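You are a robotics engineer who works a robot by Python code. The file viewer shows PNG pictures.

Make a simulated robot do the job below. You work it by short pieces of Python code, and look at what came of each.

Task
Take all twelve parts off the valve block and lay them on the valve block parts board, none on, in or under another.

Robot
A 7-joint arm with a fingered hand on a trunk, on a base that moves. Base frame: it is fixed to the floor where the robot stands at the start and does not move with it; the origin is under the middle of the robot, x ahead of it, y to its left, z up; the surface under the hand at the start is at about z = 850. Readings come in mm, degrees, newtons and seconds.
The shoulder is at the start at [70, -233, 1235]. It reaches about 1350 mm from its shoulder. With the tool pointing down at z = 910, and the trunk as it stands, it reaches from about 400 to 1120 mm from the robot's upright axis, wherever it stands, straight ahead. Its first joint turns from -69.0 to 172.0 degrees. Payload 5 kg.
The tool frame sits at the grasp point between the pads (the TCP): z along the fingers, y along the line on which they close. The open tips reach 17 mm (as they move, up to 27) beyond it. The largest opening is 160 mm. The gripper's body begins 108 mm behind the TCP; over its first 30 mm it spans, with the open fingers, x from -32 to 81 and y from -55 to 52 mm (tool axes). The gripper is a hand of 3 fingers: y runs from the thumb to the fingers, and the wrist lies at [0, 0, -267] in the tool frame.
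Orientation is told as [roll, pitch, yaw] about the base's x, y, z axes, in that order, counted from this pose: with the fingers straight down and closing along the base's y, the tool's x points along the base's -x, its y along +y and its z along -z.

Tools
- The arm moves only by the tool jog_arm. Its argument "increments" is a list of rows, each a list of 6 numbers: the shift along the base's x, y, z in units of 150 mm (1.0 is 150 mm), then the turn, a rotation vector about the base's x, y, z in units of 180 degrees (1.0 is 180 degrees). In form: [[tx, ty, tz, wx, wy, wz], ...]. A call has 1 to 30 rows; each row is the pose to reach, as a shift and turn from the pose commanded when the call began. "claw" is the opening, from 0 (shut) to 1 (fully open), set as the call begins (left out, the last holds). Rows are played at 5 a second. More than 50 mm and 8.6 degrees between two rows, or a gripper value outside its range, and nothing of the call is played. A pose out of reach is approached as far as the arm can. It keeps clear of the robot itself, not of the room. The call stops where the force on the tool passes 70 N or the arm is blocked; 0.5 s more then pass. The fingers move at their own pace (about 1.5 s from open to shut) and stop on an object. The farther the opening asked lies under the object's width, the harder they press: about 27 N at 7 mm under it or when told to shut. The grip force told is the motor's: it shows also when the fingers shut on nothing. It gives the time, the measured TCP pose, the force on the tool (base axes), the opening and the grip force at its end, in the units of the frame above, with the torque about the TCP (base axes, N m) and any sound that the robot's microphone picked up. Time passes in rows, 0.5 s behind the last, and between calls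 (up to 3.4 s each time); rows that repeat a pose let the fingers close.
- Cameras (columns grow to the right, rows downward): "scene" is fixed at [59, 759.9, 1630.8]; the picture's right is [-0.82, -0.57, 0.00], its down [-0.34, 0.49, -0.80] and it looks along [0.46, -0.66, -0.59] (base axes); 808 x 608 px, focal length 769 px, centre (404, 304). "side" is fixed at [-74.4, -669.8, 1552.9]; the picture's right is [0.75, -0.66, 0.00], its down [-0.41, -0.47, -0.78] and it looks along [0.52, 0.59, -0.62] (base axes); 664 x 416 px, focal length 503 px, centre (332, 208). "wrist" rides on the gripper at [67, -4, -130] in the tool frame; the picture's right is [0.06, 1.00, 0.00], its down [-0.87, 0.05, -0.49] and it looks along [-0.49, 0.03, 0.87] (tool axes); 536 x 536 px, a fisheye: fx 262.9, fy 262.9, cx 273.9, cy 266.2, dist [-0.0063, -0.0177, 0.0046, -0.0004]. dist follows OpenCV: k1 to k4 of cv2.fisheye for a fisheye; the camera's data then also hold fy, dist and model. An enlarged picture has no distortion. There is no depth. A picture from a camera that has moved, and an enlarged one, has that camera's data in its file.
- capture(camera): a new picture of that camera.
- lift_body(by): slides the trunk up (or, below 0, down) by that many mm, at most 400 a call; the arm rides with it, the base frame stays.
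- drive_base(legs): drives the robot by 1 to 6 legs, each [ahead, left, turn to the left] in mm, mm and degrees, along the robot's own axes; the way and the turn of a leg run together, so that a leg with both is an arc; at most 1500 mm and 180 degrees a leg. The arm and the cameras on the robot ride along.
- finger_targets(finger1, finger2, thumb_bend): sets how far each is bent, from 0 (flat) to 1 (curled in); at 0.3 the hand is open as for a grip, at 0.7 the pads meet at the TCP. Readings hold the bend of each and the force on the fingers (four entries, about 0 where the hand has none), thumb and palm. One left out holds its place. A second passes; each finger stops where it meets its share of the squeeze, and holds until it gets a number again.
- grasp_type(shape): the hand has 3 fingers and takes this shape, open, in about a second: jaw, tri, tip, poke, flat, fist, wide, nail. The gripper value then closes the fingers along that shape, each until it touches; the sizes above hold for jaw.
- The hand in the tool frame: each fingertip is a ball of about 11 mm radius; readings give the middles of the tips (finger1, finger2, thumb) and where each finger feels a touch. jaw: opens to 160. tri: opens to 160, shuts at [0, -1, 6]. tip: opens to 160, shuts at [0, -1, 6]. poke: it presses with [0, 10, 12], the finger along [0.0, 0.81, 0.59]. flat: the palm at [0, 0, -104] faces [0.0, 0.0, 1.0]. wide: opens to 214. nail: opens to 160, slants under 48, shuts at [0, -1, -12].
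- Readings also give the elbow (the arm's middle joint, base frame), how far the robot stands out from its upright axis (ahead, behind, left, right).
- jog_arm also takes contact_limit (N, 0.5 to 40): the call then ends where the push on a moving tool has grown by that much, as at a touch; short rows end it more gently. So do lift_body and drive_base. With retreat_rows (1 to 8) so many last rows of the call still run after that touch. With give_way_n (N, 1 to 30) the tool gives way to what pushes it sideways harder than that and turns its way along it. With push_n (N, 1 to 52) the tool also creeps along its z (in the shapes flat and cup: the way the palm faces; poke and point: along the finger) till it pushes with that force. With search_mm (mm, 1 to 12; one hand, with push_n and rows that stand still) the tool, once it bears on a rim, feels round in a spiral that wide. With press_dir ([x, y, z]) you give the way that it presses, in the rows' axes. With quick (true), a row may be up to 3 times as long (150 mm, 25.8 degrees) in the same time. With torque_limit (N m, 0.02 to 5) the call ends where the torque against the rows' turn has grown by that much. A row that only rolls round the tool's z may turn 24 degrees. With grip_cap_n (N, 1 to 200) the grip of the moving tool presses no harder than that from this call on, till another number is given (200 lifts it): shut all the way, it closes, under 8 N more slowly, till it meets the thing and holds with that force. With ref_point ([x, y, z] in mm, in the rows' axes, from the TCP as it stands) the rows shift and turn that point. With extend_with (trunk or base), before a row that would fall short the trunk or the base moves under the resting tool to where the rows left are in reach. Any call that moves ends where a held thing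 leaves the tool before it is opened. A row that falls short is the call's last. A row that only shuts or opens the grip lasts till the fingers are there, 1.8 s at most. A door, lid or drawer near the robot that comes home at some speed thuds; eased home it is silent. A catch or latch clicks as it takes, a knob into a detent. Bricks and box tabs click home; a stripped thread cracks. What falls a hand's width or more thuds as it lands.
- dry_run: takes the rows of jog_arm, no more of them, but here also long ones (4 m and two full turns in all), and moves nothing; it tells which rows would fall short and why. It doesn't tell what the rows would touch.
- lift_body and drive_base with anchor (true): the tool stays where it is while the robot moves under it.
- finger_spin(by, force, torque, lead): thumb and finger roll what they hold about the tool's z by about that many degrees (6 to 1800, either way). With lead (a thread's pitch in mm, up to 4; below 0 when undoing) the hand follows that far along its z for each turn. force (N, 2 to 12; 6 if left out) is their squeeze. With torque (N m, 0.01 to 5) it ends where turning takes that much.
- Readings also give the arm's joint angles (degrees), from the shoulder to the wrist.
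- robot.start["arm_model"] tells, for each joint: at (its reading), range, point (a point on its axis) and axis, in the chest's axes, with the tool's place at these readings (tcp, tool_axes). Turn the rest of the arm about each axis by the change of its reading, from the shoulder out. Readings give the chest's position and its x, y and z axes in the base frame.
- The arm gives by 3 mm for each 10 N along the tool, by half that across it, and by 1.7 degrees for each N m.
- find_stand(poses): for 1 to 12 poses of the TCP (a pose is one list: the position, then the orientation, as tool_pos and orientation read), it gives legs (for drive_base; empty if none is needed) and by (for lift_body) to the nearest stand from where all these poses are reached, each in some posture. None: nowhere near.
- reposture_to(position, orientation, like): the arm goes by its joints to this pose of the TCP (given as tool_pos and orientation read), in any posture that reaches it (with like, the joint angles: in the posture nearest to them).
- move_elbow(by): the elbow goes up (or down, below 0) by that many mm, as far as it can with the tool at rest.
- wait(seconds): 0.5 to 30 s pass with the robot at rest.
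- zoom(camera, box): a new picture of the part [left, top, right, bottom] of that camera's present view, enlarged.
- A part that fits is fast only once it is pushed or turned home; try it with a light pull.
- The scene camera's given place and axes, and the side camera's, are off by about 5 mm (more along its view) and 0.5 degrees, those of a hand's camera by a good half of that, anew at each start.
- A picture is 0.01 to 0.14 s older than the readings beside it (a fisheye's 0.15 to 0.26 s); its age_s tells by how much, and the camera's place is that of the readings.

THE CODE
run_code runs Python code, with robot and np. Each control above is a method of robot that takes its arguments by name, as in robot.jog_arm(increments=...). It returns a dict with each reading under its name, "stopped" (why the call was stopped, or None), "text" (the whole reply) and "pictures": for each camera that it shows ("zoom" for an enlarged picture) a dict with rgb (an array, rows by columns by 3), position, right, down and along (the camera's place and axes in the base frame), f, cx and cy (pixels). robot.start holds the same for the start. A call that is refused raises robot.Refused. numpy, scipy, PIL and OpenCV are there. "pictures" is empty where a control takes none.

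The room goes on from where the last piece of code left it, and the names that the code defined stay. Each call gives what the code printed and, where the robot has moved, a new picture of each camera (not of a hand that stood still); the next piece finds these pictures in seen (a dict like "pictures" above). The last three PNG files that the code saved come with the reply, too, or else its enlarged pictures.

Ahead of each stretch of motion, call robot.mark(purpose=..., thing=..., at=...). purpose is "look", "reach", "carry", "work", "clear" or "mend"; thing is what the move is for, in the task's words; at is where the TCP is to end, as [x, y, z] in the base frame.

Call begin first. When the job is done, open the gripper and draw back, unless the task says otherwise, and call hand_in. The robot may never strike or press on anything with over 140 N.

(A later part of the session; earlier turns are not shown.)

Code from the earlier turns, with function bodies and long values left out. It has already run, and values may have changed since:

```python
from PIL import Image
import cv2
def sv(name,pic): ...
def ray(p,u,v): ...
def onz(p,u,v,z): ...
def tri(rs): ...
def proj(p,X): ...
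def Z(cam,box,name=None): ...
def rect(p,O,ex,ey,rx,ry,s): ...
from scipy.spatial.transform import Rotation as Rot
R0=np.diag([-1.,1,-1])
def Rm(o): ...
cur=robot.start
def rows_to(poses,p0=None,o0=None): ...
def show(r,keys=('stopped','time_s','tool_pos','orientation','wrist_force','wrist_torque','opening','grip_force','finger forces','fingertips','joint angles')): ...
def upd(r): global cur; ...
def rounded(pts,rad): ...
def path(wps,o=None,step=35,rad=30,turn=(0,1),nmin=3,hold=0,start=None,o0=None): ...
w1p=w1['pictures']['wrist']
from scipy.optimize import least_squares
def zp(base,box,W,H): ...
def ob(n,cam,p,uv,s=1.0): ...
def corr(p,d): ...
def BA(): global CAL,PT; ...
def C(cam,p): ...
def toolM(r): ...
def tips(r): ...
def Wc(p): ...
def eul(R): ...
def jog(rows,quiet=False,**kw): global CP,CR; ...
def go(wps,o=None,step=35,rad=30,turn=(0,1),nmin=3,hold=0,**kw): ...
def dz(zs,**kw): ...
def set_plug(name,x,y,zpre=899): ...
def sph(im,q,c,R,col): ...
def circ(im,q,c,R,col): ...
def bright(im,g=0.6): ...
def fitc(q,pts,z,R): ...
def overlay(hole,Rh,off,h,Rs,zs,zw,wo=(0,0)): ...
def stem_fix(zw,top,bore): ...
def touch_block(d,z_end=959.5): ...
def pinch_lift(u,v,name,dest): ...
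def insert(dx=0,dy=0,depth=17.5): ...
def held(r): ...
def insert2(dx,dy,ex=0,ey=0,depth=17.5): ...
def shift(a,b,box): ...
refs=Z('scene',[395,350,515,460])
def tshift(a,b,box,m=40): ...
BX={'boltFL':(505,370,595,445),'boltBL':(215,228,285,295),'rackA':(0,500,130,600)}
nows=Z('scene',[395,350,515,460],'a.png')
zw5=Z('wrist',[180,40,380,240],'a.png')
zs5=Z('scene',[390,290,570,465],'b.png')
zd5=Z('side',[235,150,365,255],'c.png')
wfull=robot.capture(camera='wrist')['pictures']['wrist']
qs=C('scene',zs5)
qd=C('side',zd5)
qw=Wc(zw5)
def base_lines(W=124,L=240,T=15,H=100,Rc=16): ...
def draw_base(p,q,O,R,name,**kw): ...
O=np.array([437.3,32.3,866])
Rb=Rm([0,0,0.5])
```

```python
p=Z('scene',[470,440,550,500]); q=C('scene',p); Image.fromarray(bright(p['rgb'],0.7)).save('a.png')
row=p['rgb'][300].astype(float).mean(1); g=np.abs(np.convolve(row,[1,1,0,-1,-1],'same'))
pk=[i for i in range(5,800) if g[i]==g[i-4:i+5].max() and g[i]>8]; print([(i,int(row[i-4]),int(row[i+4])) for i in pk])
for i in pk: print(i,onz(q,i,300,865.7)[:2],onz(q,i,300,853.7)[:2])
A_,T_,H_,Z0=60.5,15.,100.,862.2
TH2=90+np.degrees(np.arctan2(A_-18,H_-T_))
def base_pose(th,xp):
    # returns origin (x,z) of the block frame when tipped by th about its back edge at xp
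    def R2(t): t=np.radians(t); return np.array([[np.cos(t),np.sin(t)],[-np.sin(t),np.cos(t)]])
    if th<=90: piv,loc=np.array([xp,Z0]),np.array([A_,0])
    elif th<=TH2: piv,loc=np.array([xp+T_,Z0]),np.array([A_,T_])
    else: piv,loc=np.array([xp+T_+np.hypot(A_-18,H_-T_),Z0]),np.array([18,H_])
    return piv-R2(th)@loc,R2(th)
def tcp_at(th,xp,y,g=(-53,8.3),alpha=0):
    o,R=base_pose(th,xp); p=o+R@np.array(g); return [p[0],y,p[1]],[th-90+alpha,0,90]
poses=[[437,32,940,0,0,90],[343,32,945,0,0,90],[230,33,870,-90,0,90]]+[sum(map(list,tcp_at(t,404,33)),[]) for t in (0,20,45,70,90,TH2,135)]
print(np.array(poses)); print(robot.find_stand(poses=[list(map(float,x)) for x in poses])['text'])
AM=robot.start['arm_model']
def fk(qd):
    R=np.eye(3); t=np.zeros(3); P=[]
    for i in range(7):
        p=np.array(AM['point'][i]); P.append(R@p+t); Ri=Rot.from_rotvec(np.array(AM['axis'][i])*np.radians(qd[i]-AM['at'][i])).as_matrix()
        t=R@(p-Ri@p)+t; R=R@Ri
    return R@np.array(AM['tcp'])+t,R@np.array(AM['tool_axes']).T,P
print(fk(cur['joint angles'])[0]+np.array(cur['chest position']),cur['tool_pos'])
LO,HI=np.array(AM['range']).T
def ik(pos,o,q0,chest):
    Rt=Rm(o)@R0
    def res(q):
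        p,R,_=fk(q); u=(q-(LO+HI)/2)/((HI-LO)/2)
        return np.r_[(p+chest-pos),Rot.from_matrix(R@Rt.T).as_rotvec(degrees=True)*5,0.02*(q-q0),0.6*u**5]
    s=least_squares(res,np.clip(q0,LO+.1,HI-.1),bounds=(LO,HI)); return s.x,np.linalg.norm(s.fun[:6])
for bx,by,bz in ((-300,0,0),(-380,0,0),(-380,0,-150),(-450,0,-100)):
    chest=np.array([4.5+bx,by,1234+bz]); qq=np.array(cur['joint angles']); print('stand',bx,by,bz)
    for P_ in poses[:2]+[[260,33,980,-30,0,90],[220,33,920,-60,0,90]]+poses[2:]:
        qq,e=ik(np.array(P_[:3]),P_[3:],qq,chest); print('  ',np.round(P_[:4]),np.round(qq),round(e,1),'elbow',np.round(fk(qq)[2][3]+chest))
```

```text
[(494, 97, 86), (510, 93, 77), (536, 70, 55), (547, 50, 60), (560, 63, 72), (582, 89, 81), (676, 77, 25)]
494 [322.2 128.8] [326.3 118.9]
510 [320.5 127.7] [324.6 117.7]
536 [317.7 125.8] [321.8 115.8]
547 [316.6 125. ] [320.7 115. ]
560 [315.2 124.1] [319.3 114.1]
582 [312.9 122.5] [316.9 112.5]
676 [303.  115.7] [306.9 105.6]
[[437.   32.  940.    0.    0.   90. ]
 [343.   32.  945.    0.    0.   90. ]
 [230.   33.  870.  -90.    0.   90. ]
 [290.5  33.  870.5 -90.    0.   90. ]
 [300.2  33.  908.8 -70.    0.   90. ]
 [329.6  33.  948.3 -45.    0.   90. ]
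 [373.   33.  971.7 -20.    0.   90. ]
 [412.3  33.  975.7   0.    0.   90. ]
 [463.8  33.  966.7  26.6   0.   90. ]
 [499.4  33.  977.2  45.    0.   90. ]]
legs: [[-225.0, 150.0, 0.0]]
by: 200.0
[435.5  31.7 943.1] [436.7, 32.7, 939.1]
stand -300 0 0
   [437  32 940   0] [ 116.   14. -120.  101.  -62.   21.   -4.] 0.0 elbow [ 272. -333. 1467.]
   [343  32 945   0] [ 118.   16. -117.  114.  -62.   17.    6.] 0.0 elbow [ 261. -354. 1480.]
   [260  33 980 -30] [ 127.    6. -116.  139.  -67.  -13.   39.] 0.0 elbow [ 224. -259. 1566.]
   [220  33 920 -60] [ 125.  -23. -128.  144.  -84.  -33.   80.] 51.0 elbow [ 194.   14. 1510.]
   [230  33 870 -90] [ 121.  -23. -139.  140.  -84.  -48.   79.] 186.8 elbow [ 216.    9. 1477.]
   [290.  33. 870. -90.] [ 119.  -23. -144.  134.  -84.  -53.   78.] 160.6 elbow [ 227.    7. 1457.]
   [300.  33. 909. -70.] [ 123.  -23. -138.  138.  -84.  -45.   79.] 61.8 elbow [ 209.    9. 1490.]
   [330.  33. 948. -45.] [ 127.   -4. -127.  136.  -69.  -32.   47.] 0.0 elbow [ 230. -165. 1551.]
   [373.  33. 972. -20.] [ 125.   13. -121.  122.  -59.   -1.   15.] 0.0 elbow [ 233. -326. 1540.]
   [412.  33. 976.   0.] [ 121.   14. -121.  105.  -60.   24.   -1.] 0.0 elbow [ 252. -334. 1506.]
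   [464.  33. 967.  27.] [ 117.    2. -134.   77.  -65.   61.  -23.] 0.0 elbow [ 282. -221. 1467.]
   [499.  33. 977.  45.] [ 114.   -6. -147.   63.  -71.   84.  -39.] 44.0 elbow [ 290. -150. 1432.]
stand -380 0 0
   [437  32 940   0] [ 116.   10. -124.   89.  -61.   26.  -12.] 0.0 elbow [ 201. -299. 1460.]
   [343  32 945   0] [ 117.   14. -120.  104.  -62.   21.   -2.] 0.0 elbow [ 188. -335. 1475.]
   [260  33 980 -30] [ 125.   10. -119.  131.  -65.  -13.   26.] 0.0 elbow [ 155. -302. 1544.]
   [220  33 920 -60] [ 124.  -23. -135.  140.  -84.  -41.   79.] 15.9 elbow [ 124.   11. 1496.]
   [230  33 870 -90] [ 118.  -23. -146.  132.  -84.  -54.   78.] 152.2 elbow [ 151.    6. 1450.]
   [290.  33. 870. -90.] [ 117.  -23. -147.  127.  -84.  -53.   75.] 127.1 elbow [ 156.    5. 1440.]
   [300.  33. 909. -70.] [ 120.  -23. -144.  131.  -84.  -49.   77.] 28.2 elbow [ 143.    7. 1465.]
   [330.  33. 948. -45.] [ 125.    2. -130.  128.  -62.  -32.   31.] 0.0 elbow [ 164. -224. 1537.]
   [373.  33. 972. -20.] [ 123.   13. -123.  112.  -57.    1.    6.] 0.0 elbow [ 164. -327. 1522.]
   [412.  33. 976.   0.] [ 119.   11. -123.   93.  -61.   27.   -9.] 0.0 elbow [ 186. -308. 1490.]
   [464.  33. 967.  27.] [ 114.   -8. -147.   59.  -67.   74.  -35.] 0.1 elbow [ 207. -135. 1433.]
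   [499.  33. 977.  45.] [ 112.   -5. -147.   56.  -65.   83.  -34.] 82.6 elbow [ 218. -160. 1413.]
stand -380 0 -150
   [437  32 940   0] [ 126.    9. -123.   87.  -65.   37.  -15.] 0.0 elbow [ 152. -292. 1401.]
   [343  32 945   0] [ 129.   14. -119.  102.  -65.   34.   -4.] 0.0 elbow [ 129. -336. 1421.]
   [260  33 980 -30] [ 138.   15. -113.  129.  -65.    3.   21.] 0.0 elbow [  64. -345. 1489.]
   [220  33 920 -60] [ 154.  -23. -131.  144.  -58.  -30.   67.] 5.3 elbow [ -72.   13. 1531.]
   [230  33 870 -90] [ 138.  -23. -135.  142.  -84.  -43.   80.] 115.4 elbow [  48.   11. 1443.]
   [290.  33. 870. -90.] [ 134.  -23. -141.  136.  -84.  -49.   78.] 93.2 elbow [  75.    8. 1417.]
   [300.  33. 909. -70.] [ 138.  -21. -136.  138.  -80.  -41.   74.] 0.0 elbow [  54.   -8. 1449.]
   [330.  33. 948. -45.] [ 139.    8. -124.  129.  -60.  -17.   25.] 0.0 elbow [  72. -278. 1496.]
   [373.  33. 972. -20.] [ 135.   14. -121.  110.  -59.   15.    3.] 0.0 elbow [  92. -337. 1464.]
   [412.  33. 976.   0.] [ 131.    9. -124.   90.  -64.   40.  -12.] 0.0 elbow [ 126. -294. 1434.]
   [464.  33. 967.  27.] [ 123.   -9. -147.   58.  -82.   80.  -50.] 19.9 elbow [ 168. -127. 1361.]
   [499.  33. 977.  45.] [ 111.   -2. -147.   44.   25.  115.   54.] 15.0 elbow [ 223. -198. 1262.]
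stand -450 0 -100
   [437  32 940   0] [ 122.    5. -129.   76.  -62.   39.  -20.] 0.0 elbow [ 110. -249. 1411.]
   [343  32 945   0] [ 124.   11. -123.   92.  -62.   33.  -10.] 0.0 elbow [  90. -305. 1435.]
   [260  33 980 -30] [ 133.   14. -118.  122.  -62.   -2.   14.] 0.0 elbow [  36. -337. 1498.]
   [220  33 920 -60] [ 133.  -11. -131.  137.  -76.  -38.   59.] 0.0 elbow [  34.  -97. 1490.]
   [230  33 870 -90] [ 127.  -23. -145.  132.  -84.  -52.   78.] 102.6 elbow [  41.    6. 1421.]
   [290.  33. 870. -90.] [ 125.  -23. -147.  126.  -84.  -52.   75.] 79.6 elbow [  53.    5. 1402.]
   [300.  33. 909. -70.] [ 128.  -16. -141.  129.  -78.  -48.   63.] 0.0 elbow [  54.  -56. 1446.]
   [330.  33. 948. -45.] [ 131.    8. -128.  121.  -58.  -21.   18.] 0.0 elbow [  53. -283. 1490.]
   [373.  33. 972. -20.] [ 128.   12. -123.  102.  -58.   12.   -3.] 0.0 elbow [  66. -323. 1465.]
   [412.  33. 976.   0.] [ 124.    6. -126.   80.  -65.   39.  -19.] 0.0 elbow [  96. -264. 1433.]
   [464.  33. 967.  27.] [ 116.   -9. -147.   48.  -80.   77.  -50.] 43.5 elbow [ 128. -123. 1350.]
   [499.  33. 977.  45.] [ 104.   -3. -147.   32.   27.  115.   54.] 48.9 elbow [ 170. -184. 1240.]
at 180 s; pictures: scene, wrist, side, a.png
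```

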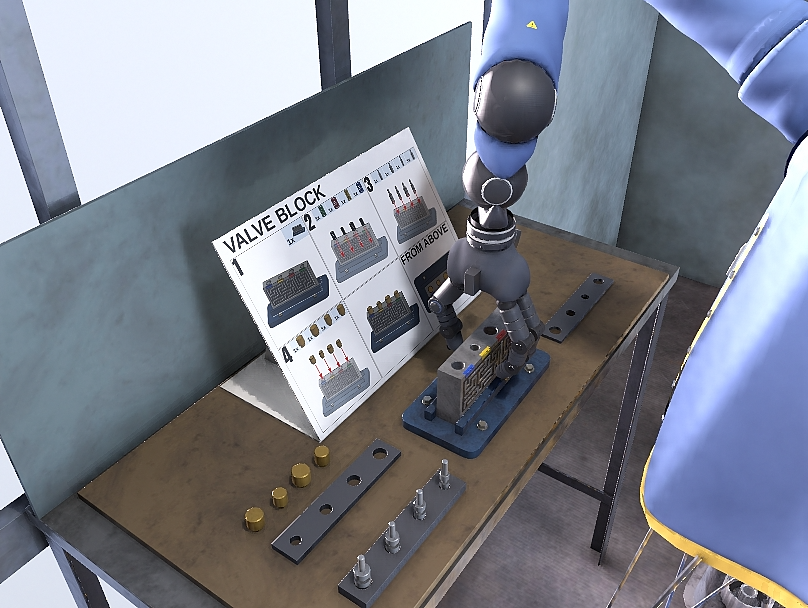

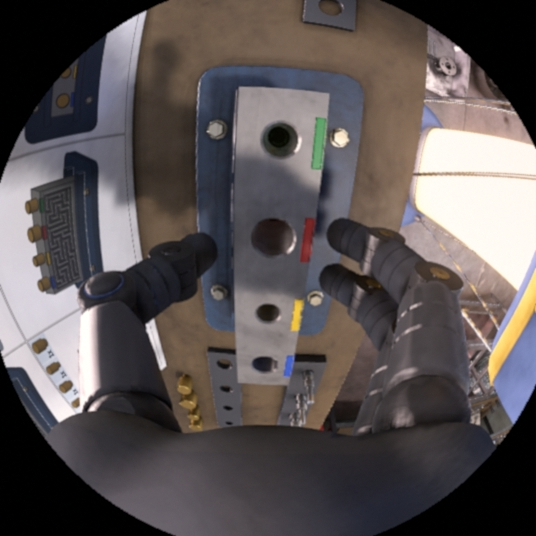

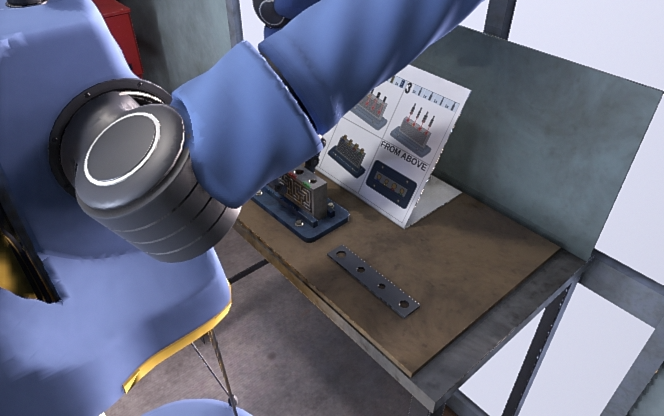

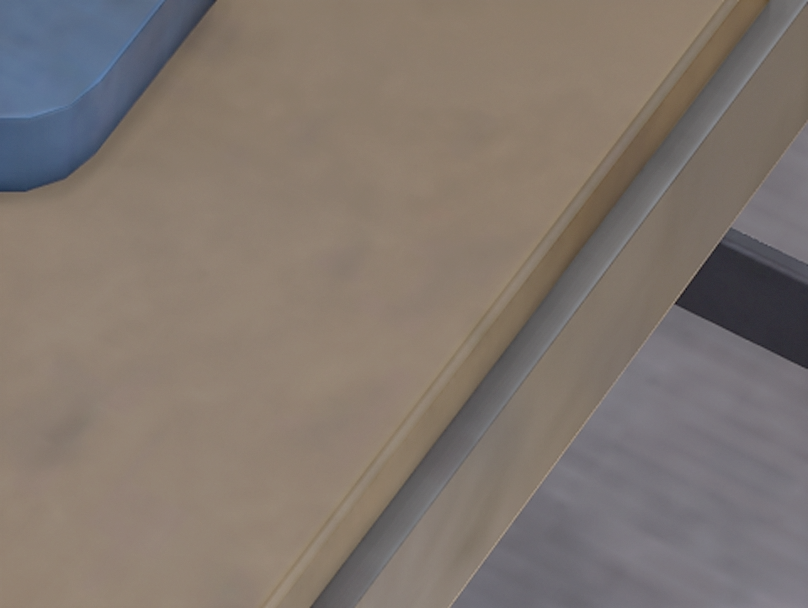

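```python
import time
AX=np.array(AM['axis']); AX/=np.linalg.norm(AX,axis=1)[:,None]; PTS=np.array(AM['point']); AT=np.array(AM['at'])
def skew(a): return np.array([[0,-a[2],a[1]],[a[2],0,-a[0]],[-a[1],a[0],0]])
KS=[skew(a) for a in AX]; K2=[k@k for k in KS]; TCP0=np.array(AM['tcp']); RT0=np.array(AM['tool_axes']).T
def fkb(Q):
    n=len(Q); R=np.tile(np.eye(3),(n,1,1)); t=np.zeros((n,3)); P=np.zeros((n,7,3)); W=np.zeros((n,7,3))
    for i in range(7):
        P[:,i]=R@PTS[i]+t; W[:,i]=R@AX[i]; a=np.radians(Q[:,i]-AT[i])[:,None,None]
        Ri=np.eye(3)+np.sin(a)*KS[i]+(1-np.cos(a))*K2[i]
        t=np.einsum('nij,nj->ni',R,PTS[i]-Ri@PTS[i])+t; R=R@Ri
    return R@TCP0+t,R@RT0,P,W
MID=(LO+HI)/2; HALF=(HI-LO)/2
def ikb(Q,pos,Rt,it=25,center=0.15):
    Q=Q.copy()
    for k in range(it):
        p,R,P,W=fkb(Q)
        e=np.c_[(pos-p)/300,Rot.from_matrix(Rt@R.transpose(0,2,1)).as_rotvec()]
        J=np.concatenate([np.cross(W,p[:,None]-P)/300,W],2).transpose(0,2,1)
        Ji=J.transpose(0,2,1)@np.linalg.inv(J@J.transpose(0,2,1)+1e-3*np.eye(6))
        m=np.minimum(Q-LO,HI-Q); g=-np.sign(Q-MID)*np.exp(-m/12)*center*(k<it-4)
        dq=np.einsum('nij,nj->ni',Ji,e-np.einsum('nij,nj->ni',J,g))+g
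        dq*=np.minimum(1,0.4/np.abs(dq).max(1,keepdims=True).clip(1e-9))
        Q=np.clip(Q+np.degrees(dq),LO,HI)
    p,R,P,W=fkb(Q); err=np.linalg.norm(pos-p,axis=1)+5*np.degrees(np.linalg.norm(Rot.from_matrix(Rt@R.transpose(0,2,1)).as_rotvec(),axis=1))
    return Q,err,P
XP=411.
seq=[([437,32,940],[0,0,90]),([350,32,945],[0,0,90]),([340,33,1000],[0,0,90]),([300,33,1000],[-20,0,90]),([260,33,970],[-45,0,90]),([240,33,920],[-70,0,90]),([250,33,870],[-90,0,90])]+[tcp_at(t,XP,33) for t in (0,15,30,45,60,75,90,103,TH2,130)]
G=np.array([(bx,by,h,bz) for bx in range(-700,-150,75) for by in range(-450,601,150) for h in range(-60,91,15) for bz in (-450,-300,-150,0,150,300)],float); print(len(G))
def run(G,seq,Q0):
    Rz=Rot.from_euler('z',G[:,2:3],degrees=True).as_matrix(); ch=np.c_[G[:,0],G[:,1],1234+G[:,3]]
    Q=np.tile(Q0,(len(G),1)); worst=np.zeros(len(G)); marg=np.full(len(G),99.); clr=np.full(len(G),999.); Qs=[]
    for i,(p,o) in enumerate(seq):
        pos=np.einsum('nji,nj->ni',Rz,np.array(p,float)-ch)-[4.5,0,0]; Rt=Rz.transpose(0,2,1)@(Rm(o)@R0)
        Q,err,P=ikb(Q,pos,Rt,it=30 if i==0 else 14); worst=np.maximum(worst,err); marg=np.minimum(marg,np.minimum(Q-LO,HI-Q).min(1)); Qs.append(Q)
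        for X in (P[:,5],(P[:,3]+P[:,4])/2,pos): clr=np.minimum(clr,np.hypot(X[:,0],X[:,1]))
    return worst,marg,clr,np.stack(Qs,1)
t0=time.time(); worst,marg,clr,Qs=run(G,seq,np.array(cur['joint angles'])); print(time.time()-t0)
ok=np.where((worst<3)&(clr>330))[0]; print(len(ok))
for i in ok[np.argsort(-marg[ok])][:25]: print(G[i],round(marg[i],1),round(clr[i]),np.round(Qs[i,0]),np.round(Qs[i,7]),np.round(Qs[i,-1]))
```

```text
4224
20.09688377380371
3
[-175.  450.    0.  300.] 1.2 444 [  89.   60. -121.  110.  -60.  -11.  -42.] [ -18.   54.  -59.  103.   71.    6. -137.] [  93.   29. -140.   70.  -80.   43.  -62.]
[-175.  450.  -15.  300.] 0.3 443 [  91.   39. -122.  103.  -59.   -6.  -43.] [   9.   53.  -85.  101.   68.    3. -137.] [  90.    5. -147.   55.  -83.   53.  -72.]
[-625.    0.   90.  150.] 0.0 609 [  70.  122. -102.   79.  -64.   15.  -41.] [ -35.   93.  -61.  112.    4. -110.    2.] [ -2.  84. -95.  11. -13. 114. -16.]
at 180 s; pictures: none, as the robot has not moved
```

```python
rng=np.random.default_rng(0)
arc=[([250,33,870],[-90,0,90])]+[tcp_at(t,XP,33) for t in (0,15,30,45,60,75,90,103,TH2,128)]
def run2(G,seq,Q,first=40,center=0.15):
    Rz=Rot.from_euler('z',G[:,2:3],degrees=True).as_matrix(); ch=np.c_[G[:,0],G[:,1],1234+G[:,3]]
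    worst=np.zeros(len(G)); marg=np.full(len(G),99.); clr=np.full(len(G),999.); Qs=[]; jump=np.zeros(len(G))
    for i,(p,o) in enumerate(seq):
        pos=np.einsum('nji,nj->ni',Rz,np.array(p,float)-ch)-[4.5,0,0]; Rt=Rz.transpose(0,2,1)@(Rm(o)@R0)
        Qn,err,P=ikb(Q,pos,Rt,it=first if i==0 else 12,center=center)
        if i: jump=np.maximum(jump,np.abs(Qn-Q).max(1))
        Q=Qn; worst=np.maximum(worst,err); marg=np.minimum(marg,np.minimum(Q-LO,HI-Q).min(1)); Qs.append(Q)
        for X in (P[:,5],(P[:,3]+P[:,4])/2,pos): clr=np.minimum(clr,np.hypot(X[:,0],X[:,1]))
    return worst,marg,clr,np.stack(Qs,1),jump
N=9000
G=np.c_[rng.uniform(-600,-50,N),rng.uniform(-400,700,N),rng.uniform(-45,60,N),rng.uniform(-100,310,N)]
Q0=rng.uniform(LO+10,HI-10,(N,7))
t0=time.time(); worst,marg,clr,Qs,jump=run2(G,arc,Q0); print(time.time()-t0)
ok=np.where((worst<3)&(clr>340))[0]; print(len(ok))
for i in ok[np.argsort(-marg[ok])][:30]: print(np.round(G[i]),round(marg[i],1),round(clr[i]),round(jump[i]),np.round(Qs[i,1]),np.round(Qs[i,5]),np.round(Qs[i,-2]))
```

```text
20.228511333465576
38
[-402.  695.   33.  -52.] 6.1 705 22 [  81.  135. -139.  113.   55.   -2. -103.] [ 18. 140. -79. 111.  -2.  13. -53.] [-43. 133. -46.  62. -36.  79. -64.]
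[-60. 431. -35. 209.] 5.1 398 47 [  13.   56.  -87.  117.   51.    6. -148.] [ 68.  48. -90. 136. -64. -44. -51.] [ 102.    4. -129.   89.  -72.   32.  -47.]
[-145.  467.  -15.  289.] 4.0 450 51 [ -26.   43.  -32.  106.   34.   16. -149.] [ 18.  59. -38. 129. -62. -48. -73.] [  93.   25. -127.   82.  -76.   25.  -53.]
[-161.  369.  -23.  224.] 3.7 362 57 [  11.   50.  -85.  114.   60.   -1. -151.] [ 64.  46. -85. 132. -72. -48. -40.] [  99.    8. -130.   82.  -73.   35.  -46.]
[-129.  471.  -12.  190.] 2.9 451 58 [   2.   65.  -82.  118.   72.    2. -142.] [ 45.  74. -63. 138. -62. -41. -53.] [ 104.   32. -131.   93.  -76.   29.  -49.]
[-59. 378. -22. 291.] 2.7 346 78 [ -37.   29.  -21.  111.   13.   21. -166.] [ 22.  50. -49. 137. -74. -59. -61.] [  93.   18. -126.   95.  -72.   22.  -39.]
[-123.  442.  -27.  137.] 2.1 364 58 [ -32.   17.    1.  125.  -17.    3. -166.] [ 65.  52. -73. 137. -79. -36. -42.] [ 108.   10. -132.   88.  -73.   39.  -50.]
[-198.  418.  -12.  195.] 1.9 423 58 [   0.   57.  -72.  117.   63.   -2. -147.] [ 54.  62. -69. 133. -71. -43. -44.] [ 102.   23. -132.   83.  -75.   34.  -50.]
[-116.  376.  -38.  149.] 1.9 353 73 [  29.   49. -103.  122.   56.   -6. -153.] [  91.   31. -107.  134.  -61.  -37.  -32.] [ 107.   -7. -130.   82.  -71.   42.  -48.]
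[-518.  542.   50.  -71.] 1.7 672 25 [  78.  139. -141.  119.   62.  -16. -106.] [  4. 145. -91. 112.  16.  10. -35.] [-33. 126. -66.  59.  -2.  86. -30.]
[-209.  459.   17.  183.] 1.7 466 45 [ -53.   51.  -21.  118.   70.    6. -140.] [-38. 134. -43. 141.  25. -38. -55.] [-51. 134.   1. 101. -46.  39. -39.]
[-71. 536. -35. 280.] 1.4 489 33 [ -20.   37.  -22.  104.    1.   21. -157.] [ 29.  48. -45. 123. -70. -43. -84.] [  94.    7. -131.   77.  -76.   28.  -61.]
[-285.  438.   12.   96.] 1.3 484 54 [ 150.  111.  137.  127.   78.   -9. -144.] [139.  19. 144. 138.  26. -27. -32.] [115.   2. 134.  91.  52.  51.  14.]
[-203.  420.   20.  242.] 1.1 414 52 [ -54.   12.   10.  115.   24.   20. -154.] [-55.  55.  37. 139. -60. -47. -66.] [-58. 125.  11. 101. -54.  31. -39.]
[-77. 506. -37. 165.] 1.1 473 41 [  35.   60. -106.  117.   55.    2. -139.] [  83.   51. -100.  132.  -56.  -32.  -57.] [ 106.    3. -133.   84.  -73.   37.  -57.]
[-315.  340.   10.  291.] 1.1 426 66 [ -20.   44.  -43.  104.   64.    0. -146.] [ 10.  64. -29. 125. -64. -52. -54.] [  90.   41. -123.   72.  -80.   27.  -52.]
[-56. 611.   8. 270.] 0.9 580 29 [ -57.   51.  -21.   99.   70.   21. -122.] [-36. 118. -56. 132.  37. -28. -82.] [-56. 129.  -3. 104. -43.  27. -48.]
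[-64. 617. -22. 204.] 0.8 584 47 [ -21.   66.  -43.  110.   45.   16. -132.] [ 17.  73. -30. 129. -60. -29. -79.] [ 103.   29. -134.   86.  -78.   27.  -64.]
[-297.  339.   39.  289.] 0.7 381 53 [ -51.   10.    8.  108.   42.   17. -149.] [-56.  40.  42. 134. -57. -51. -70.] [-53. 106.   8.  92. -62.  29. -42.]
[-252.  395.    4.  241.] 0.7 429 65 [ -20.   52.  -49.  111.   66.    0. -146.] [ 19.  71. -38. 132. -64. -47. -50.] [  97.   41. -127.   82.  -78.   28.  -50.]
[-295.  687.   21.   -2.] 0.5 673 24 [  94.  136. -145.  118.   45.    6. -115.] [ 32. 133. -71. 121. -20.   3. -62.] [-40. 133. -21.  75. -64.  59. -77.]
[-300.  529.    6.   63.] 0.5 570 38 [ 155.  100.  135.  124.   74.  -12. -132.] [139.  15. 140. 130.  32. -17. -33.] [115.   4. 135.  81.  54.  58.  14.]
[-221.  484.   -4.  259.] 0.4 493 51 [ -10.   59.  -61.  106.   66.    2. -136.] [ 24.  75. -47. 127. -51. -41. -66.] [  95.   36. -129.   78.  -79.   27.  -58.]
[-380.  620.   32.  -20.] 0.4 658 24 [  90.  138. -145.  120.   51.   -3. -115.] [ 25. 139. -75. 120. -12.   3. -53.] [-38. 132. -34.  71. -55.  68. -71.]
[-199.  480.   -7.  188.] 0.4 480 52 [ -20.   59.  -46.  117.   56.    2. -143.] [ 28.  70. -39. 133. -69. -39. -55.] [ 103.   33. -133.   84.  -78.   32.  -55.]
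[-117.  503.    2.  198.] 0.3 480 42 [ -56.   31.    3.  119.   27.   19. -149.] [-51.  68.  34. 141. -60. -39. -67.] [-60. 137.  19. 104. -56.  32. -43.]
[-60. 521. -14. 230.] 0.3 488 57 [ -12.   66.  -69.  112.   68.   10. -136.] [ 20.  81. -47. 138. -46. -40. -72.] [ 100.   38. -129.   97.  -77.   22.  -51.]
[-493.  588.   34.  -69.] 0.1 713 30 [  73.  121. -135.  119.   63.  -18. -107.] [ 28. 133. -62. 111. -27.   8. -51.] [-55. 136. -36.  51. -50.  89. -71.]
[-69. 533. -34. 108.] 0.1 500 43 [  27.   68.  -94.  123.   50.    2. -138.] [ 79.  58. -87. 135. -65. -27. -55.] [ 111.    8. -134.   87.  -74.   40.  -58.]
[-150.  554.   11.  265.] 0.1 538 31 [ 140.  120.  138.  102.   81.    8. -125.] [144.  61. 137. 132.  23. -33. -70.] [105.  10. 136.  98.  38.  35.  -6.]
at 180 s; pictures: none, as the robot has not moved
```

```python
def hand_R(th,psi,alpha,flip):
    # tool axes in the base frame for block tipped by th; psi skews the hand in the plate's plane; alpha pitches it
    th,psi,alpha,flip=np.broadcast_arrays(*map(np.atleast_1d,(th,psi,alpha,flip)))
    return (Rot.from_euler('y',th[:,None],degrees=True)*Rot.from_euler('z',psi[:,None],degrees=True)*Rot.from_euler('y',alpha[:,None]-90,degrees=True)*Rot.from_euler('z',90+180*flip[:,None],degrees=True)).as_matrix()@R0
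THS=(0,15,30,45,60,75,90,103,TH2,122)
def run3(G,Q,first=40,center=0.15,ths=THS):
    Rz=Rot.from_euler('z',G[:,2:3],degrees=True).as_matrix(); ch=np.c_[G[:,0],G[:,1],1234+G[:,3]]; n=len(G)
    worst=np.zeros(n); marg=np.full(n,99.); clr=np.full(n,999.); Qs=[]; jump=np.zeros(n)
    for i,th in enumerate((-1,)+tuple(ths)):
        p=np.array([255,33,870.]) if th<0 else np.array(tcp_at(th,XP,33)[0])
        pos=np.einsum('nji,nj->ni',Rz,p-ch)-[4.5,0,0]; Rt=Rz.transpose(0,2,1)@hand_R(max(th,0),G[:,4],G[:,5],G[:,6])
        Qn,err,P=ikb(Q,pos,Rt,it=first if i==0 else 10,center=center)
        if i: jump=np.maximum(jump,np.abs(Qn-Q).max(1))
        Q=Qn; worst=np.maximum(worst,err); marg=np.minimum(marg,np.minimum(Q-LO,HI-Q).min(1)); Qs.append(Q)
        for X in (P[:,5],(P[:,3]+P[:,4])/2,pos): clr=np.minimum(clr,np.hypot(X[:,0],X[:,1]))
    return worst,marg,clr,np.stack(Qs,1),jump
N=14000
G=np.c_[rng.uniform(-600,-50,N),rng.uniform(-400,700,N),rng.uniform(-45,75,N),rng.uniform(-100,300,N),rng.uniform(-22,22,N),rng.uniform(-6,8,N),rng.integers(0,2,N)]
Q0=rng.uniform(LO+10,HI-10,(N,7))
t0=time.time(); worst,marg,clr,Qs,jump=run3(G,Q0); print(time.time()-t0)
ok=np.where((worst<3)&(clr>340))[0]; print(len(ok))
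for fl in (0,1):
    o2=ok[G[ok,6]==fl]; print('flip',fl,len(o2))
    for i in o2[np.argsort(-marg[o2])][:16]: print(np.round(G[i]),round(marg[i],1),round(clr[i]),round(jump[i]),np.round(Qs[i,1]),np.round(Qs[i,5]),np.round(Qs[i,-2]))
G_all,Qs_all,marg_all,ok_all,jump_all=G,Qs,marg,ok,jump
```

```text
25.526578903198242
153
flip 0 71
[-450.  323.   24.    7.   22.   -2.    0.] 9.2 433 30 [ -28.   10.   42.  127.  -29.   -3. -147.] [-34.  74.  48. 124. -70. -10. -52.] [-52. 130.  16.  70. -63.  68. -50.]
[-209.  304.  -24.  255.   21.    5.    0.] 8.9 422 30 [  36.   49. -109.  109.   48.   -0. -139.] [  75.   44. -101.  120.  -42.  -21.  -59.] [  90.    4. -125.   63.  -73.   52.  -56.]
[-134.  370.  -34.  186.   18.   -4.    0.] 8.8 435 30 [  -8.   44.  -43.  115.    4.   16. -155.] [ 44.  43. -57. 129. -68. -30. -68.] [  95.    9. -115.   81.  -74.   36.  -50.]
[-184.  378.  -29.  187.   22.    3.    0.] 8.2 480 27 [  34.   57.  -97.  115.   36.    5. -138.] [ 74.  49. -92. 122. -49. -14. -62.] [  96.    6. -126.   68.  -74.   54.  -59.]
[-233.  299.  -29.  222.    6.   -2.    0.] 7.4 363 51 [  12.   39.  -79.  109.   44.    1. -154.] [ 54.  32. -71. 122. -74. -48. -51.] [  95.   -5. -124.   64.  -77.   39.  -52.]
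[-113.  512.  -22.  158.   21.    2.    0.] 7.1 586 27 [  40.   73. -109.  114.   49.   17. -128.] [ 74.  74. -91. 126. -46.  -4. -72.] [ 101.   28. -128.   80.  -77.   48.  -64.]
[-468.  292.   26.   46.   10.   -5.    0.] 7.1 551 51 [ -38.   53.   -8.  124.   54.  -11. -145.] [-46.  83.  47. 127. -65. -26. -41.] [-55. 133.  18.  72. -65.  57. -48.]
[-131.  386.  -40.  138.   -1.   -5.    0.] 5.7 365 61 [  30.   46. -103.  119.   58.   -2. -152.] [  87.   32. -104.  134.  -60.  -42.  -38.] [ 107.   -6. -125.   83.  -72.   36.  -48.]
[-238.  342.   35.  293.   21.    4.    0.] 5.6 386 27 [ -51.   -3.   35.  108.  -14.   28. -163.] [-53.  30.  50. 130. -64. -23. -85.] [-49.  97.   8.  93. -58.  39. -47.]
[-332.  162.   11.  185.   22.    4.    0.] 5.3 406 51 [   7.   56.  -77.  119.   64.  -11. -150.] [ 51.  68. -66. 129. -54. -30. -42.] [  88.   43. -105.   75.  -79.   39.  -43.]
[-106.  644.    5.  231.    7.   -0.    0.] 5.2 653 22 [ -55.   62.  -21.   99.   68.   22. -116.] [-37. 126. -52. 126.  36. -12. -72.] [-56. 137.  -8.  95. -32.  43. -48.]
[-449.  634.   28.  -46.    6.   -5.    0.] 5.2 705 30 [  96.  130. -141.  113.   47.    3. -110.] [ 43. 127. -68. 112. -28.   8. -61.] [-51. 133. -24.  53. -62.  80. -80.]
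[-285.  268.  -26.  273.   12.   -6.    0.] 4.9 399 41 [  17.   35.  -82.   97.   45.    9. -147.] [ 48.  34. -71. 115. -53. -45. -70.] [  86.   -3. -116.   53.  -79.   33.  -58.]
[-404.  611.   23.  -68.   18.    7.    0.] 4.8 701 37 [  92.  133. -125.  119.   18.   10. -109.] [ 47. 118. -56. 106. -50.  25. -68.] [-59. 141. -31.  52. -44. 105. -72.]
[-137.  486.  -15.  217.    7.    4.    0.] 4.2 501 40 [  16.   68.  -93.  114.   63.    3. -135.] [ 56.  73. -76. 131. -55. -28. -63.] [  98.   28. -129.   82.  -79.   36.  -58.]
[-548.  -15.   58.  195.   11.   -4.    0.] 4.2 455 74 [ -31.   30.   -6.  107.   64.   -9. -154.] [-27.  53.  37. 120. -79. -51. -41.] [-56. 112.  11.  67. -53.  52. -30.]
flip 1 82
[-296.  260.  -25.   78.   14.   -5.    1.] 10.9 410 50 [  41.   42. -103.  119.   55.  -11.   33.] [ 88.  35. -96. 124. -53. -28. 142.] [ 104.   -1. -123.   65.  -73.   51.  132.]
[-444. -129.   71.  261.   21.    5.    1.] 9.1 377 55 [-39.  20.  -1. 111.  58.  -9.  24.] [-49.  47.  44. 125. -60. -41. 138.] [-43.  83.  21.  73. -71.  39. 144.]
[-222.  318.  -32.   88.   22.   -6.    1.] 9.1 409 35 [-11.  27. -23. 120. -21.   5.  21.] [ 53.  35. -55. 125. -74. -25. 123.] [ 100.    4. -114.   73.  -74.   46.  131.]
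[-596.   -2.   73.  -50.  -16.   -5.    1.] 7.9 519 43 [ 65.  -8. 128. 129. -45. -18. -40.] [ 124.   11.  105.  124.   23.   -8. -151.] [ 133.   44.  111.   66.   52.   73. -141.]
[-423.  361.   23.   78.   17.   -3.    1.] 7.1 354 33 [-17.  -5.  56. 120. -48.   0.  19.] [-29.  66.  40. 125. -72. -19. 121.] [-55. 130.  15.  75. -56.  61. 134.]
[-533.  358.   43.  202.  -21.   -1.    1.] 6.4 405 53 [ 40. -14. 124. 107. -56. -12. -29.] [  69.   -2.   96.  116.   56.  -38. -138.] [  90.   30.  115.   54.   73.   47. -137.]
[-552.  174.   61.  133.  -17.   -3.    1.] 6.4 413 56 [ 47. -14. 130. 116. -51. -10. -28.] [  90.    8.  106.  124.   45.  -31. -145.] [ 103.   39.  114.   67.   66.   51. -140.]
[-480.  -20.   55.  111.   18.   -3.    1.] 6.2 443 82 [-37.  33.  -6. 123.  59. -11.  20.] [-50.  69.  50. 132. -68. -38. 153.] [-46. 101.  27.  80. -71.  40. 148.]
[-541.   90.   72.  119.  -19.    6.    1.] 6.0 425 44 [ 51. -13. 130. 124. -36. -18. -31.] [  98.   17.  105.  122.   43.  -14. -145.] [ 112.   53.  119.   63.   63.   70. -135.]
[-135.  579.  -34.  238.    3.   -5.    1.] 5.8 569 30 [  36.   54. -106.   97.   61.   11.   56.] [  74.   58. -100.  120.  -36.  -27.  100.] [  95.   10. -127.   69.  -77.   29.  111.]
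[-548.  206.   58.   15.  -13.    5.    1.] 5.8 418 105 [ 49. -12. 125. 132. -55. -34. -17.] [ 101.   11.   92.  123.   61.  -14. -161.] [ 121.   45.  120.   61.   67.   76. -135.]
[-78. 467. -45.  46.  12.  -2.   1.] 5.6 492 28 [  46.   61. -103.  126.   34.    5.   44.] [ 94.  45. -97. 131. -52. -11. 125.] [ 113.   -1. -127.   82.  -72.   52.  122.]
[-169.  438.  -25.  287.   17.   -6.    1.] 5.3 509 27 [-12.  43. -37.  99.  12.  31.  30.] [ 23.  52. -42. 120. -53. -28.  90.] [  84.   22. -109.   73.  -79.   25.  120.]
[-176.  481.  -22.  241.   19.    2.    1.] 5.2 561 27 [ 18.  63. -82. 105.  40.  16.  48.] [ 55.  64. -75. 119. -49. -14. 104.] [  92.   19. -126.   66.  -79.   45.  112.]
[-145.  486.  -38.  271.   16.   -3.    1.] 4.8 459 25 [-11.  24. -12.  97. -36.  23.  11.] [ 29.  36. -38. 113. -73. -29.  87.] [  89.    3. -121.   61.  -79.   37.  110.]
[-278.  249.   -3.  121.   21.   -5.    1.] 4.8 417 44 [ 18.  58. -88. 121.  62.  -1.  32.] [ 66.  65. -79. 135. -49. -32. 134.] [  95.   36. -107.   86.  -75.   34.  142.]
at 180 s; pictures: none, as the robot has not moved
```

```python
def floormap(p,q,z=0,s=0.35):
    xs=np.arange(900,-1400,-1/s); ys=np.arange(1400,-1100,-1/s); Y,X=np.meshgrid(ys,xs); P=np.stack([X,Y,np.full_like(X,z)],-1).reshape(-1,3)
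    uv=proj(q,P); front=((P-q['position'])@q['along'])>0; uv[~front]=-10; uv=uv.reshape(X.shape+(2,)).astype(np.float32)
    im=cv2.remap(bright(p['rgb'],0.8),uv[...,0],uv[...,1],cv2.INTER_CUBIC)
    f=lambda x,y:(int((1400-y)*s),int((900-x)*s))
    for x in range(-1250,901,250):
        for y in range(-1000,1401,250): cv2.circle(im,f(x,y),2,(255,255,0),-1)
    cv2.circle(im,f(0,0),int(280*s),(0,255,0),1); cv2.circle(im,f(-220,320),int(280*s),(255,0,0),1)
    return im
Image.fromarray(floormap(w1p,C('wrist',w1p))).save('a.png'); Image.fromarray(floormap(wfull,Wc(wfull))).save('b.png')
Z('wrist',[340,60,536,480],'c.png')
```

```text
at 180 s; pictures: a.png, b.png, c.png
```

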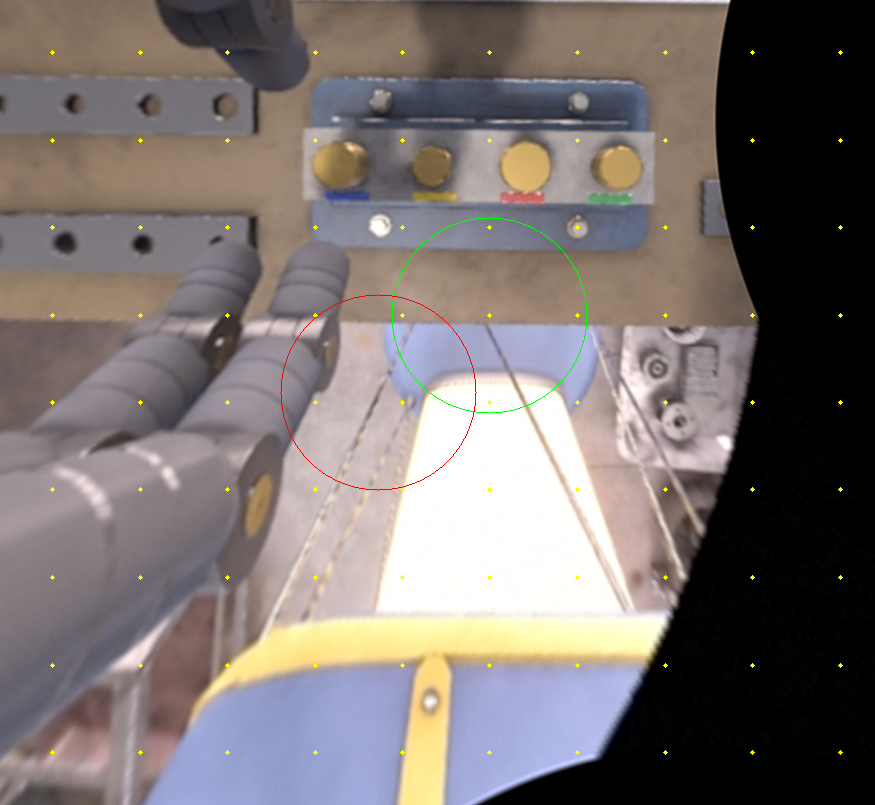

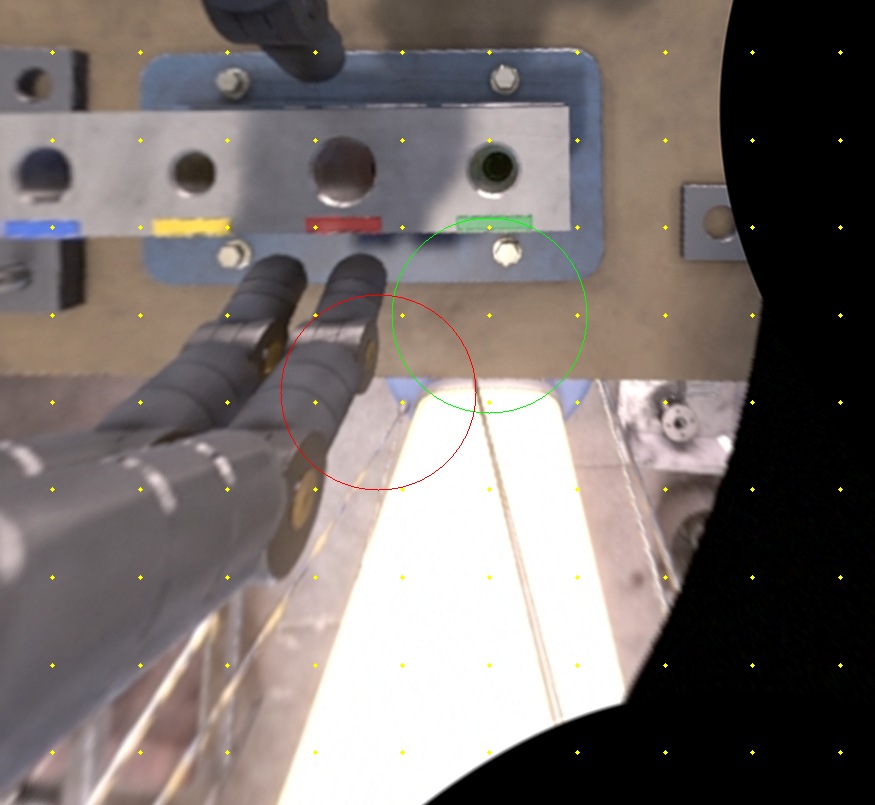

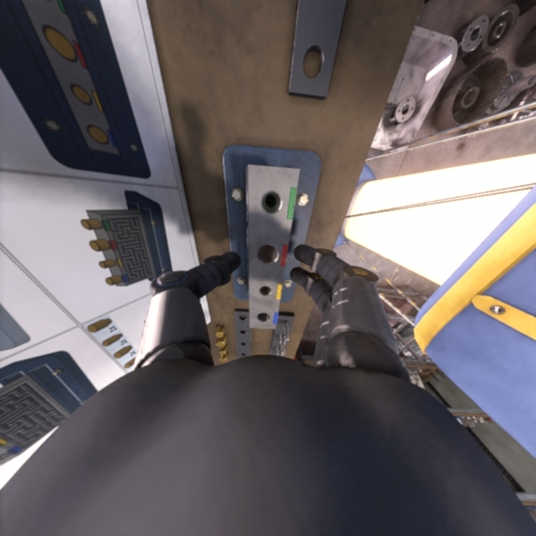

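```python
def full_seq(G):
    n=len(G); out=[]
    top=np.tile(Rm([0,0,90])@R0,(n,1,1))
    out+=[(np.array([437,32,940.]),top),(np.array([346,32,945.]),top),(np.array([340,32,1000.]),top)]
    Rh=hand_R(0,G[:,4],G[:,5],0); rv=Rot.from_matrix(Rh@top.transpose(0,2,1)).as_rotvec()
    for f,p in ((0.2,[305,28,1000]),(0.4,[275,24,975]),(0.6,[255,20,940]),(0.8,[250,19,900]),(1,[255,20,870])): out.append((np.array(p,float),Rot.from_rotvec(rv*f).as_matrix()@top))
    for th in (0,15,30,45,60,75,90,103,TH2,124): out.append((np.array(tcp_at(th,XP,33)[0]),hand_R(th,G[:,4],G[:,5],0)))
    return out
def run4(G,Q0,center=0.15):
    n=len(G); Rz=Rot.from_euler('z',G[:,2:3],degrees=True).as_matrix(); ch=np.c_[G[:,0],G[:,1],1234+G[:,3]]; Q=np.tile(Q0,(n,1))
    worst=np.zeros(n); marg=np.full(n,99.); clr=np.full(n,999.); Qs=[]; jump=np.zeros(n)
    for i,(p,Rt) in enumerate(full_seq(G)):
        pos=np.einsum('nji,nj->ni',Rz,p-ch)-[4.5,0,0]
        Qn,err,P=ikb(Q,pos,Rz.transpose(0,2,1)@Rt,it=30 if i==0 else 12,center=center)
        if i: jump=np.maximum(jump,np.abs(Qn-Q).max(1))
        Q=Qn; worst=np.maximum(worst,err); marg=np.minimum(marg,np.minimum(Q-LO,HI-Q).min(1)); Qs.append(Q)
        for X in (P[:,5],(P[:,3]+P[:,4])/2,pos): clr=np.minimum(clr,np.hypot(X[:,0],X[:,1]))
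    return worst,marg,clr,np.stack(Qs,1),jump
qc=np.array(cur['joint angles'])
for pmax in (10,20):
    mu=np.array([-200,300,-25,200,pmax-2,0.]); sg=np.array([80,80,12,70,4,2.])
    for it in range(6):
        G=np.clip(mu+sg*rng.standard_normal((500,6)),[-420,-60,-55,-100,-pmax,-3],[-80,480,30,285,pmax,4])
        worst,marg,clr,Qs,jump=run4(G,qc)
        sc_=marg-0.3*worst-0.1*np.maximum(0,370-clr)-0.1*np.maximum(0,410-np.hypot(G[:,0]+415,G[:,1]-610))-0.05*np.maximum(0,jump-25)
        b=np.argsort(-sc_)[:40]; mu=G[b].mean(0); sg=G[b].std(0)*1.3+[3,3,.5,3,.3,.2]
    i=b[0]; print(pmax,np.round(G[i]),np.round(mu),marg[i],worst[i],clr[i],jump[i]); print(np.round(Qs[i]))
    globals()[f'best{pmax}']=(G[i],Qs[i])
```

```text
10 [-80. 379. -45. 285.  10.  -3.] [-86. 387. -43. 282.  10.  -2.] 8.756691879914143 9.1622729969599e-10 401.25907265797133 48.113909601592525
[[  92.    4. -121.  102.  -59.   -4.  -39.]
 [  92.   10. -122.  114.  -60.  -10.  -35.]
 [  97.   11. -120.  118.  -61.   -7.  -32.]
 [  92.   24. -121.  131.  -51.  -31.  -40.]
 [  75.   43. -119.  135.  -21.  -49.  -83.]
 [  52.   54. -116.  131.   22.  -33. -131.]
 [  40.   53. -114.  119.   39.   -7. -142.]
 [  30.   47. -110.  103.   51.   17. -140.]
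 [  30.   43. -107.  102.   48.   15. -141.]
 [  36.   48. -107.  115.   36.   -4. -141.]
 [  44.   50. -105.  123.   20.  -24. -131.]
 [  55.   47. -103.  127.   -7.  -38. -107.]
 [  67.   38. -101.  125.  -39.  -37.  -73.]
 [  76.   27. -102.  118.  -58.  -23.  -54.]
 [  83.   17. -106.  106.  -65.   -5.  -47.]
 [  89.    7. -113.   93.  -68.   12.  -47.]
 [  91.   -6. -123.   77.  -71.   31.  -52.]
 [  93.  -14. -131.   67.  -73.   45.  -57.]]
20 [-279.  199.  -16.  285.   20.   -3.] [-249.  231.  -23.  279.   19.   -2.] 13.390395546706543 1.2446087850759057e-08 378.6558535838783 84.31926495811268
[[  92.   11. -122.   91.  -59.    1.  -26.]
 [  92.   15. -121.  104.  -60.   -5.  -19.]
 [  96.   16. -120.  108.  -61.   -2.  -16.]
 [  94.   23. -121.  123.  -55.  -29.  -16.]
 [  82.   34. -122.  131.  -33.  -58.  -43.]
 [  63.   40. -132.  128.   51.  -53. -126.]
 [  44.   42. -123.  116.   64.  -25. -141.]
 [  32.   39. -113.  101.   68.    0. -141.]
 [  30.   38. -106.   99.   62.    0. -140.]
 [  35.   43. -104.  111.   49.  -17. -138.]
 [  42.   46. -102.  119.   31.  -34. -124.]
 [  53.   46.  -98.  122.   -2.  -43.  -93.]
 [  63.   42.  -93.  119.  -37.  -37.  -61.]
 [  70.   35.  -92.  110.  -54.  -21.  -45.]
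 [  76.   28.  -95.   97.  -63.   -3.  -40.]
 [  81.   20. -102.   83.  -67.   15.  -41.]
 [  85.    9. -114.   64.  -70.   37.  -46.]
 [  88.   -0. -128.   52.  -71.   56.  -50.]]
at 180 s; pictures: none, as the robot has not moved
```

```python
G=np.array([[-170,310,-32,275,15,-2],[-200,280,-30,275,15,-2],[-150,330,-35,275,15,-2],[-200,270,-25,275,18,-2],[-220,250,-25,275,18,0],[-170,310,-32,275,18,0],[-170,310,-32,275,10,0],[-170,310,-32,200,15,0]],float)
for c in (0.15,0.05):
    worst,marg,clr,Qs,jump=run4(G,qc,center=c)
    for i in range(len(G)): print(c,G[i],round(worst[i],1),round(marg[i],1),round(clr[i]),round(jump[i]),'arc margins',np.round(np.minimum(Qs[i,7:]-LO,HI-Qs[i,7:]).min(1)))
```

```text
0.15 [-170.  310.  -32.  275.   15.   -2.] 0.0 9.0 384 65 arc margins [27. 30. 28. 20. 18. 21. 27. 20. 17. 14. 12.]
0.15 [-200.  280.  -30.  275.   15.   -2.] 0.0 10.5 372 73 arc margins [24. 28. 29. 21. 19. 22. 26. 20. 17. 13. 12.]
0.15 [-150.  330.  -35.  275.   15.   -2.] 0.0 8.8 394 59 arc margins [30. 31. 28. 20. 18. 21. 28. 20. 17. 14. 12.]
0.15 [-200.  270.  -25.  275.   18.   -2.] 0.0 8.6 375 73 arc margins [23. 27. 28. 20. 17. 20. 29. 21. 18. 15. 14.]
0.15 [-220.  250.  -25.  275.   18.    0.] 0.0 10.4 371 78 arc margins [23. 27. 28. 21. 19. 23. 28. 21. 17. 14. 13.]
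0.15 [-170.  310.  -32.  275.   18.    0.] 0.0 9.3 396 61 arc margins [31. 31. 28. 21. 18. 22. 29. 22. 18. 14. 13.]
0.15 [-170.  310.  -32.  275.   10.    0.] 0.0 8.8 366 74 arc margins [23. 27. 27. 19. 16. 20. 21. 17. 15. 12. 10.]
0.15 [-170.  310.  -32.  200.   15.    0.] 0.0 3.6 385 78 arc margins [26. 26. 19. 13. 12. 17. 25. 20. 18. 15. 13.]
0.05 [-170.  310.  -32.  275.   15.   -2.] 0.0 5.9 384 65 arc margins [21. 24. 29. 21. 18. 20. 29. 24. 17. 10.  6.]
0.05 [-200.  280.  -30.  275.   15.   -2.] 0.0 5.1 372 73 arc margins [17. 21. 30. 22. 19. 22. 31. 23. 17.  9.  5.]
0.05 [-150.  330.  -35.  275.   15.   -2.] 0.0 6.0 394 59 arc margins [24. 27. 29. 21. 18. 20. 28. 24. 17. 10.  6.]
0.05 [-200.  270.  -25.  275.   18.   -2.] 0.0 8.1 375 73 arc margins [17. 21. 29. 20. 17. 20. 28. 26. 19. 12.  8.]
0.05 [-220.  250.  -25.  275.   18.    0.] 0.0 6.8 371 78 arc margins [16. 20. 29. 21. 19. 23. 31. 26. 19. 11.  7.]
0.05 [-170.  310.  -32.  275.   18.    0.] 0.0 6.5 396 61 arc margins [25. 28. 28. 21. 18. 22. 30. 26. 18. 11.  7.]
0.05 [-170.  310.  -32.  275.   10.    0.] 0.0 2.5 366 74 arc margins [17. 21. 27. 19. 16. 20. 25. 17. 12.  6.  2.]
0.05 [-170.  310.  -32.  200.   15.    0.] 0.0 3.6 385 78 arc margins [27. 27. 19. 13. 12. 16. 26. 21. 15.  9.  6.]
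at 180 s; pictures: none, as the robot has not moved
```

```python
robot.mark(purpose='reach',thing='valve block',at=[437.5,32,940])
r=upd(robot.lift_body(by=275)); show(r)
if not r['stopped']:
    r=upd(robot.drive_base(legs=[[-180,300,0],[0,0,-32]])); print(r['text'])
CP=np.array(cur['tool_pos'],float); CR=Rm(cur['orientation'])
```

```text
stopped=None; time_s=184.5; tool_pos=[437.8, 31.2, 1213.3]; orientation=[-0.2, 0.0, 90.9]; wrist_force=[0.5, 0.4, -0.2]; wrist_torque=[0.01, 0.01, 0.02]; opening=62.4; grip_force=0.0; finger forces=[0.0, 0.0, 0.1, 0.0, 0.0, 0.0]; fingertips=[[14.7, 41.8, 5.6], [-15.5, 41.5, 7.0], [-0.1, -43.1, 5.2]]; joint angles=[118.5, 13.2, -108.3, 138.7, -62.3, 9.9, 32.6]
time_s: 188.4
tool_pos: [207.1, 92.5, 1214.2]
orientation: [0.1, -0.2, 58.6]
wrist_force: [0.5, -0.5, -1.1]
wrist_torque: [-0.03, 0.0, 0.03]
opening: 62.4
grip_force: 0.3
shape: jaw
bend: [0.54, 0.54, 0.54]
finger forces: [0.0, 0.0, 0.0, 0.0, 0.0, 0.0]
fingertips: [[14.7, 41.8, 5.6], [-15.5, 41.5, 7.0], [-0.1, -43.1, 5.2]]
joint angles: [118.4, 13.4, -108.2, 138.6, -62.1, 10.1, 32.3]
elbow: [120.3, -278.0, 1765.1]
trunk travel left (down, up): [-901.0, 39.0]
robot x, y, heading: [-179.3, 299.8, -32.3]
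stands out: [667.0, 280.0, 280.0, 429.0]
chest position: [-175.5, 295.3, 1509.7]
chest axes: [[0.8451, -0.5345, -0.0042], [0.5345, 0.8451, 0.0018], [0.0026, -0.0038, 1.0]]
at 188 s; pictures: scene, wrist, side
```

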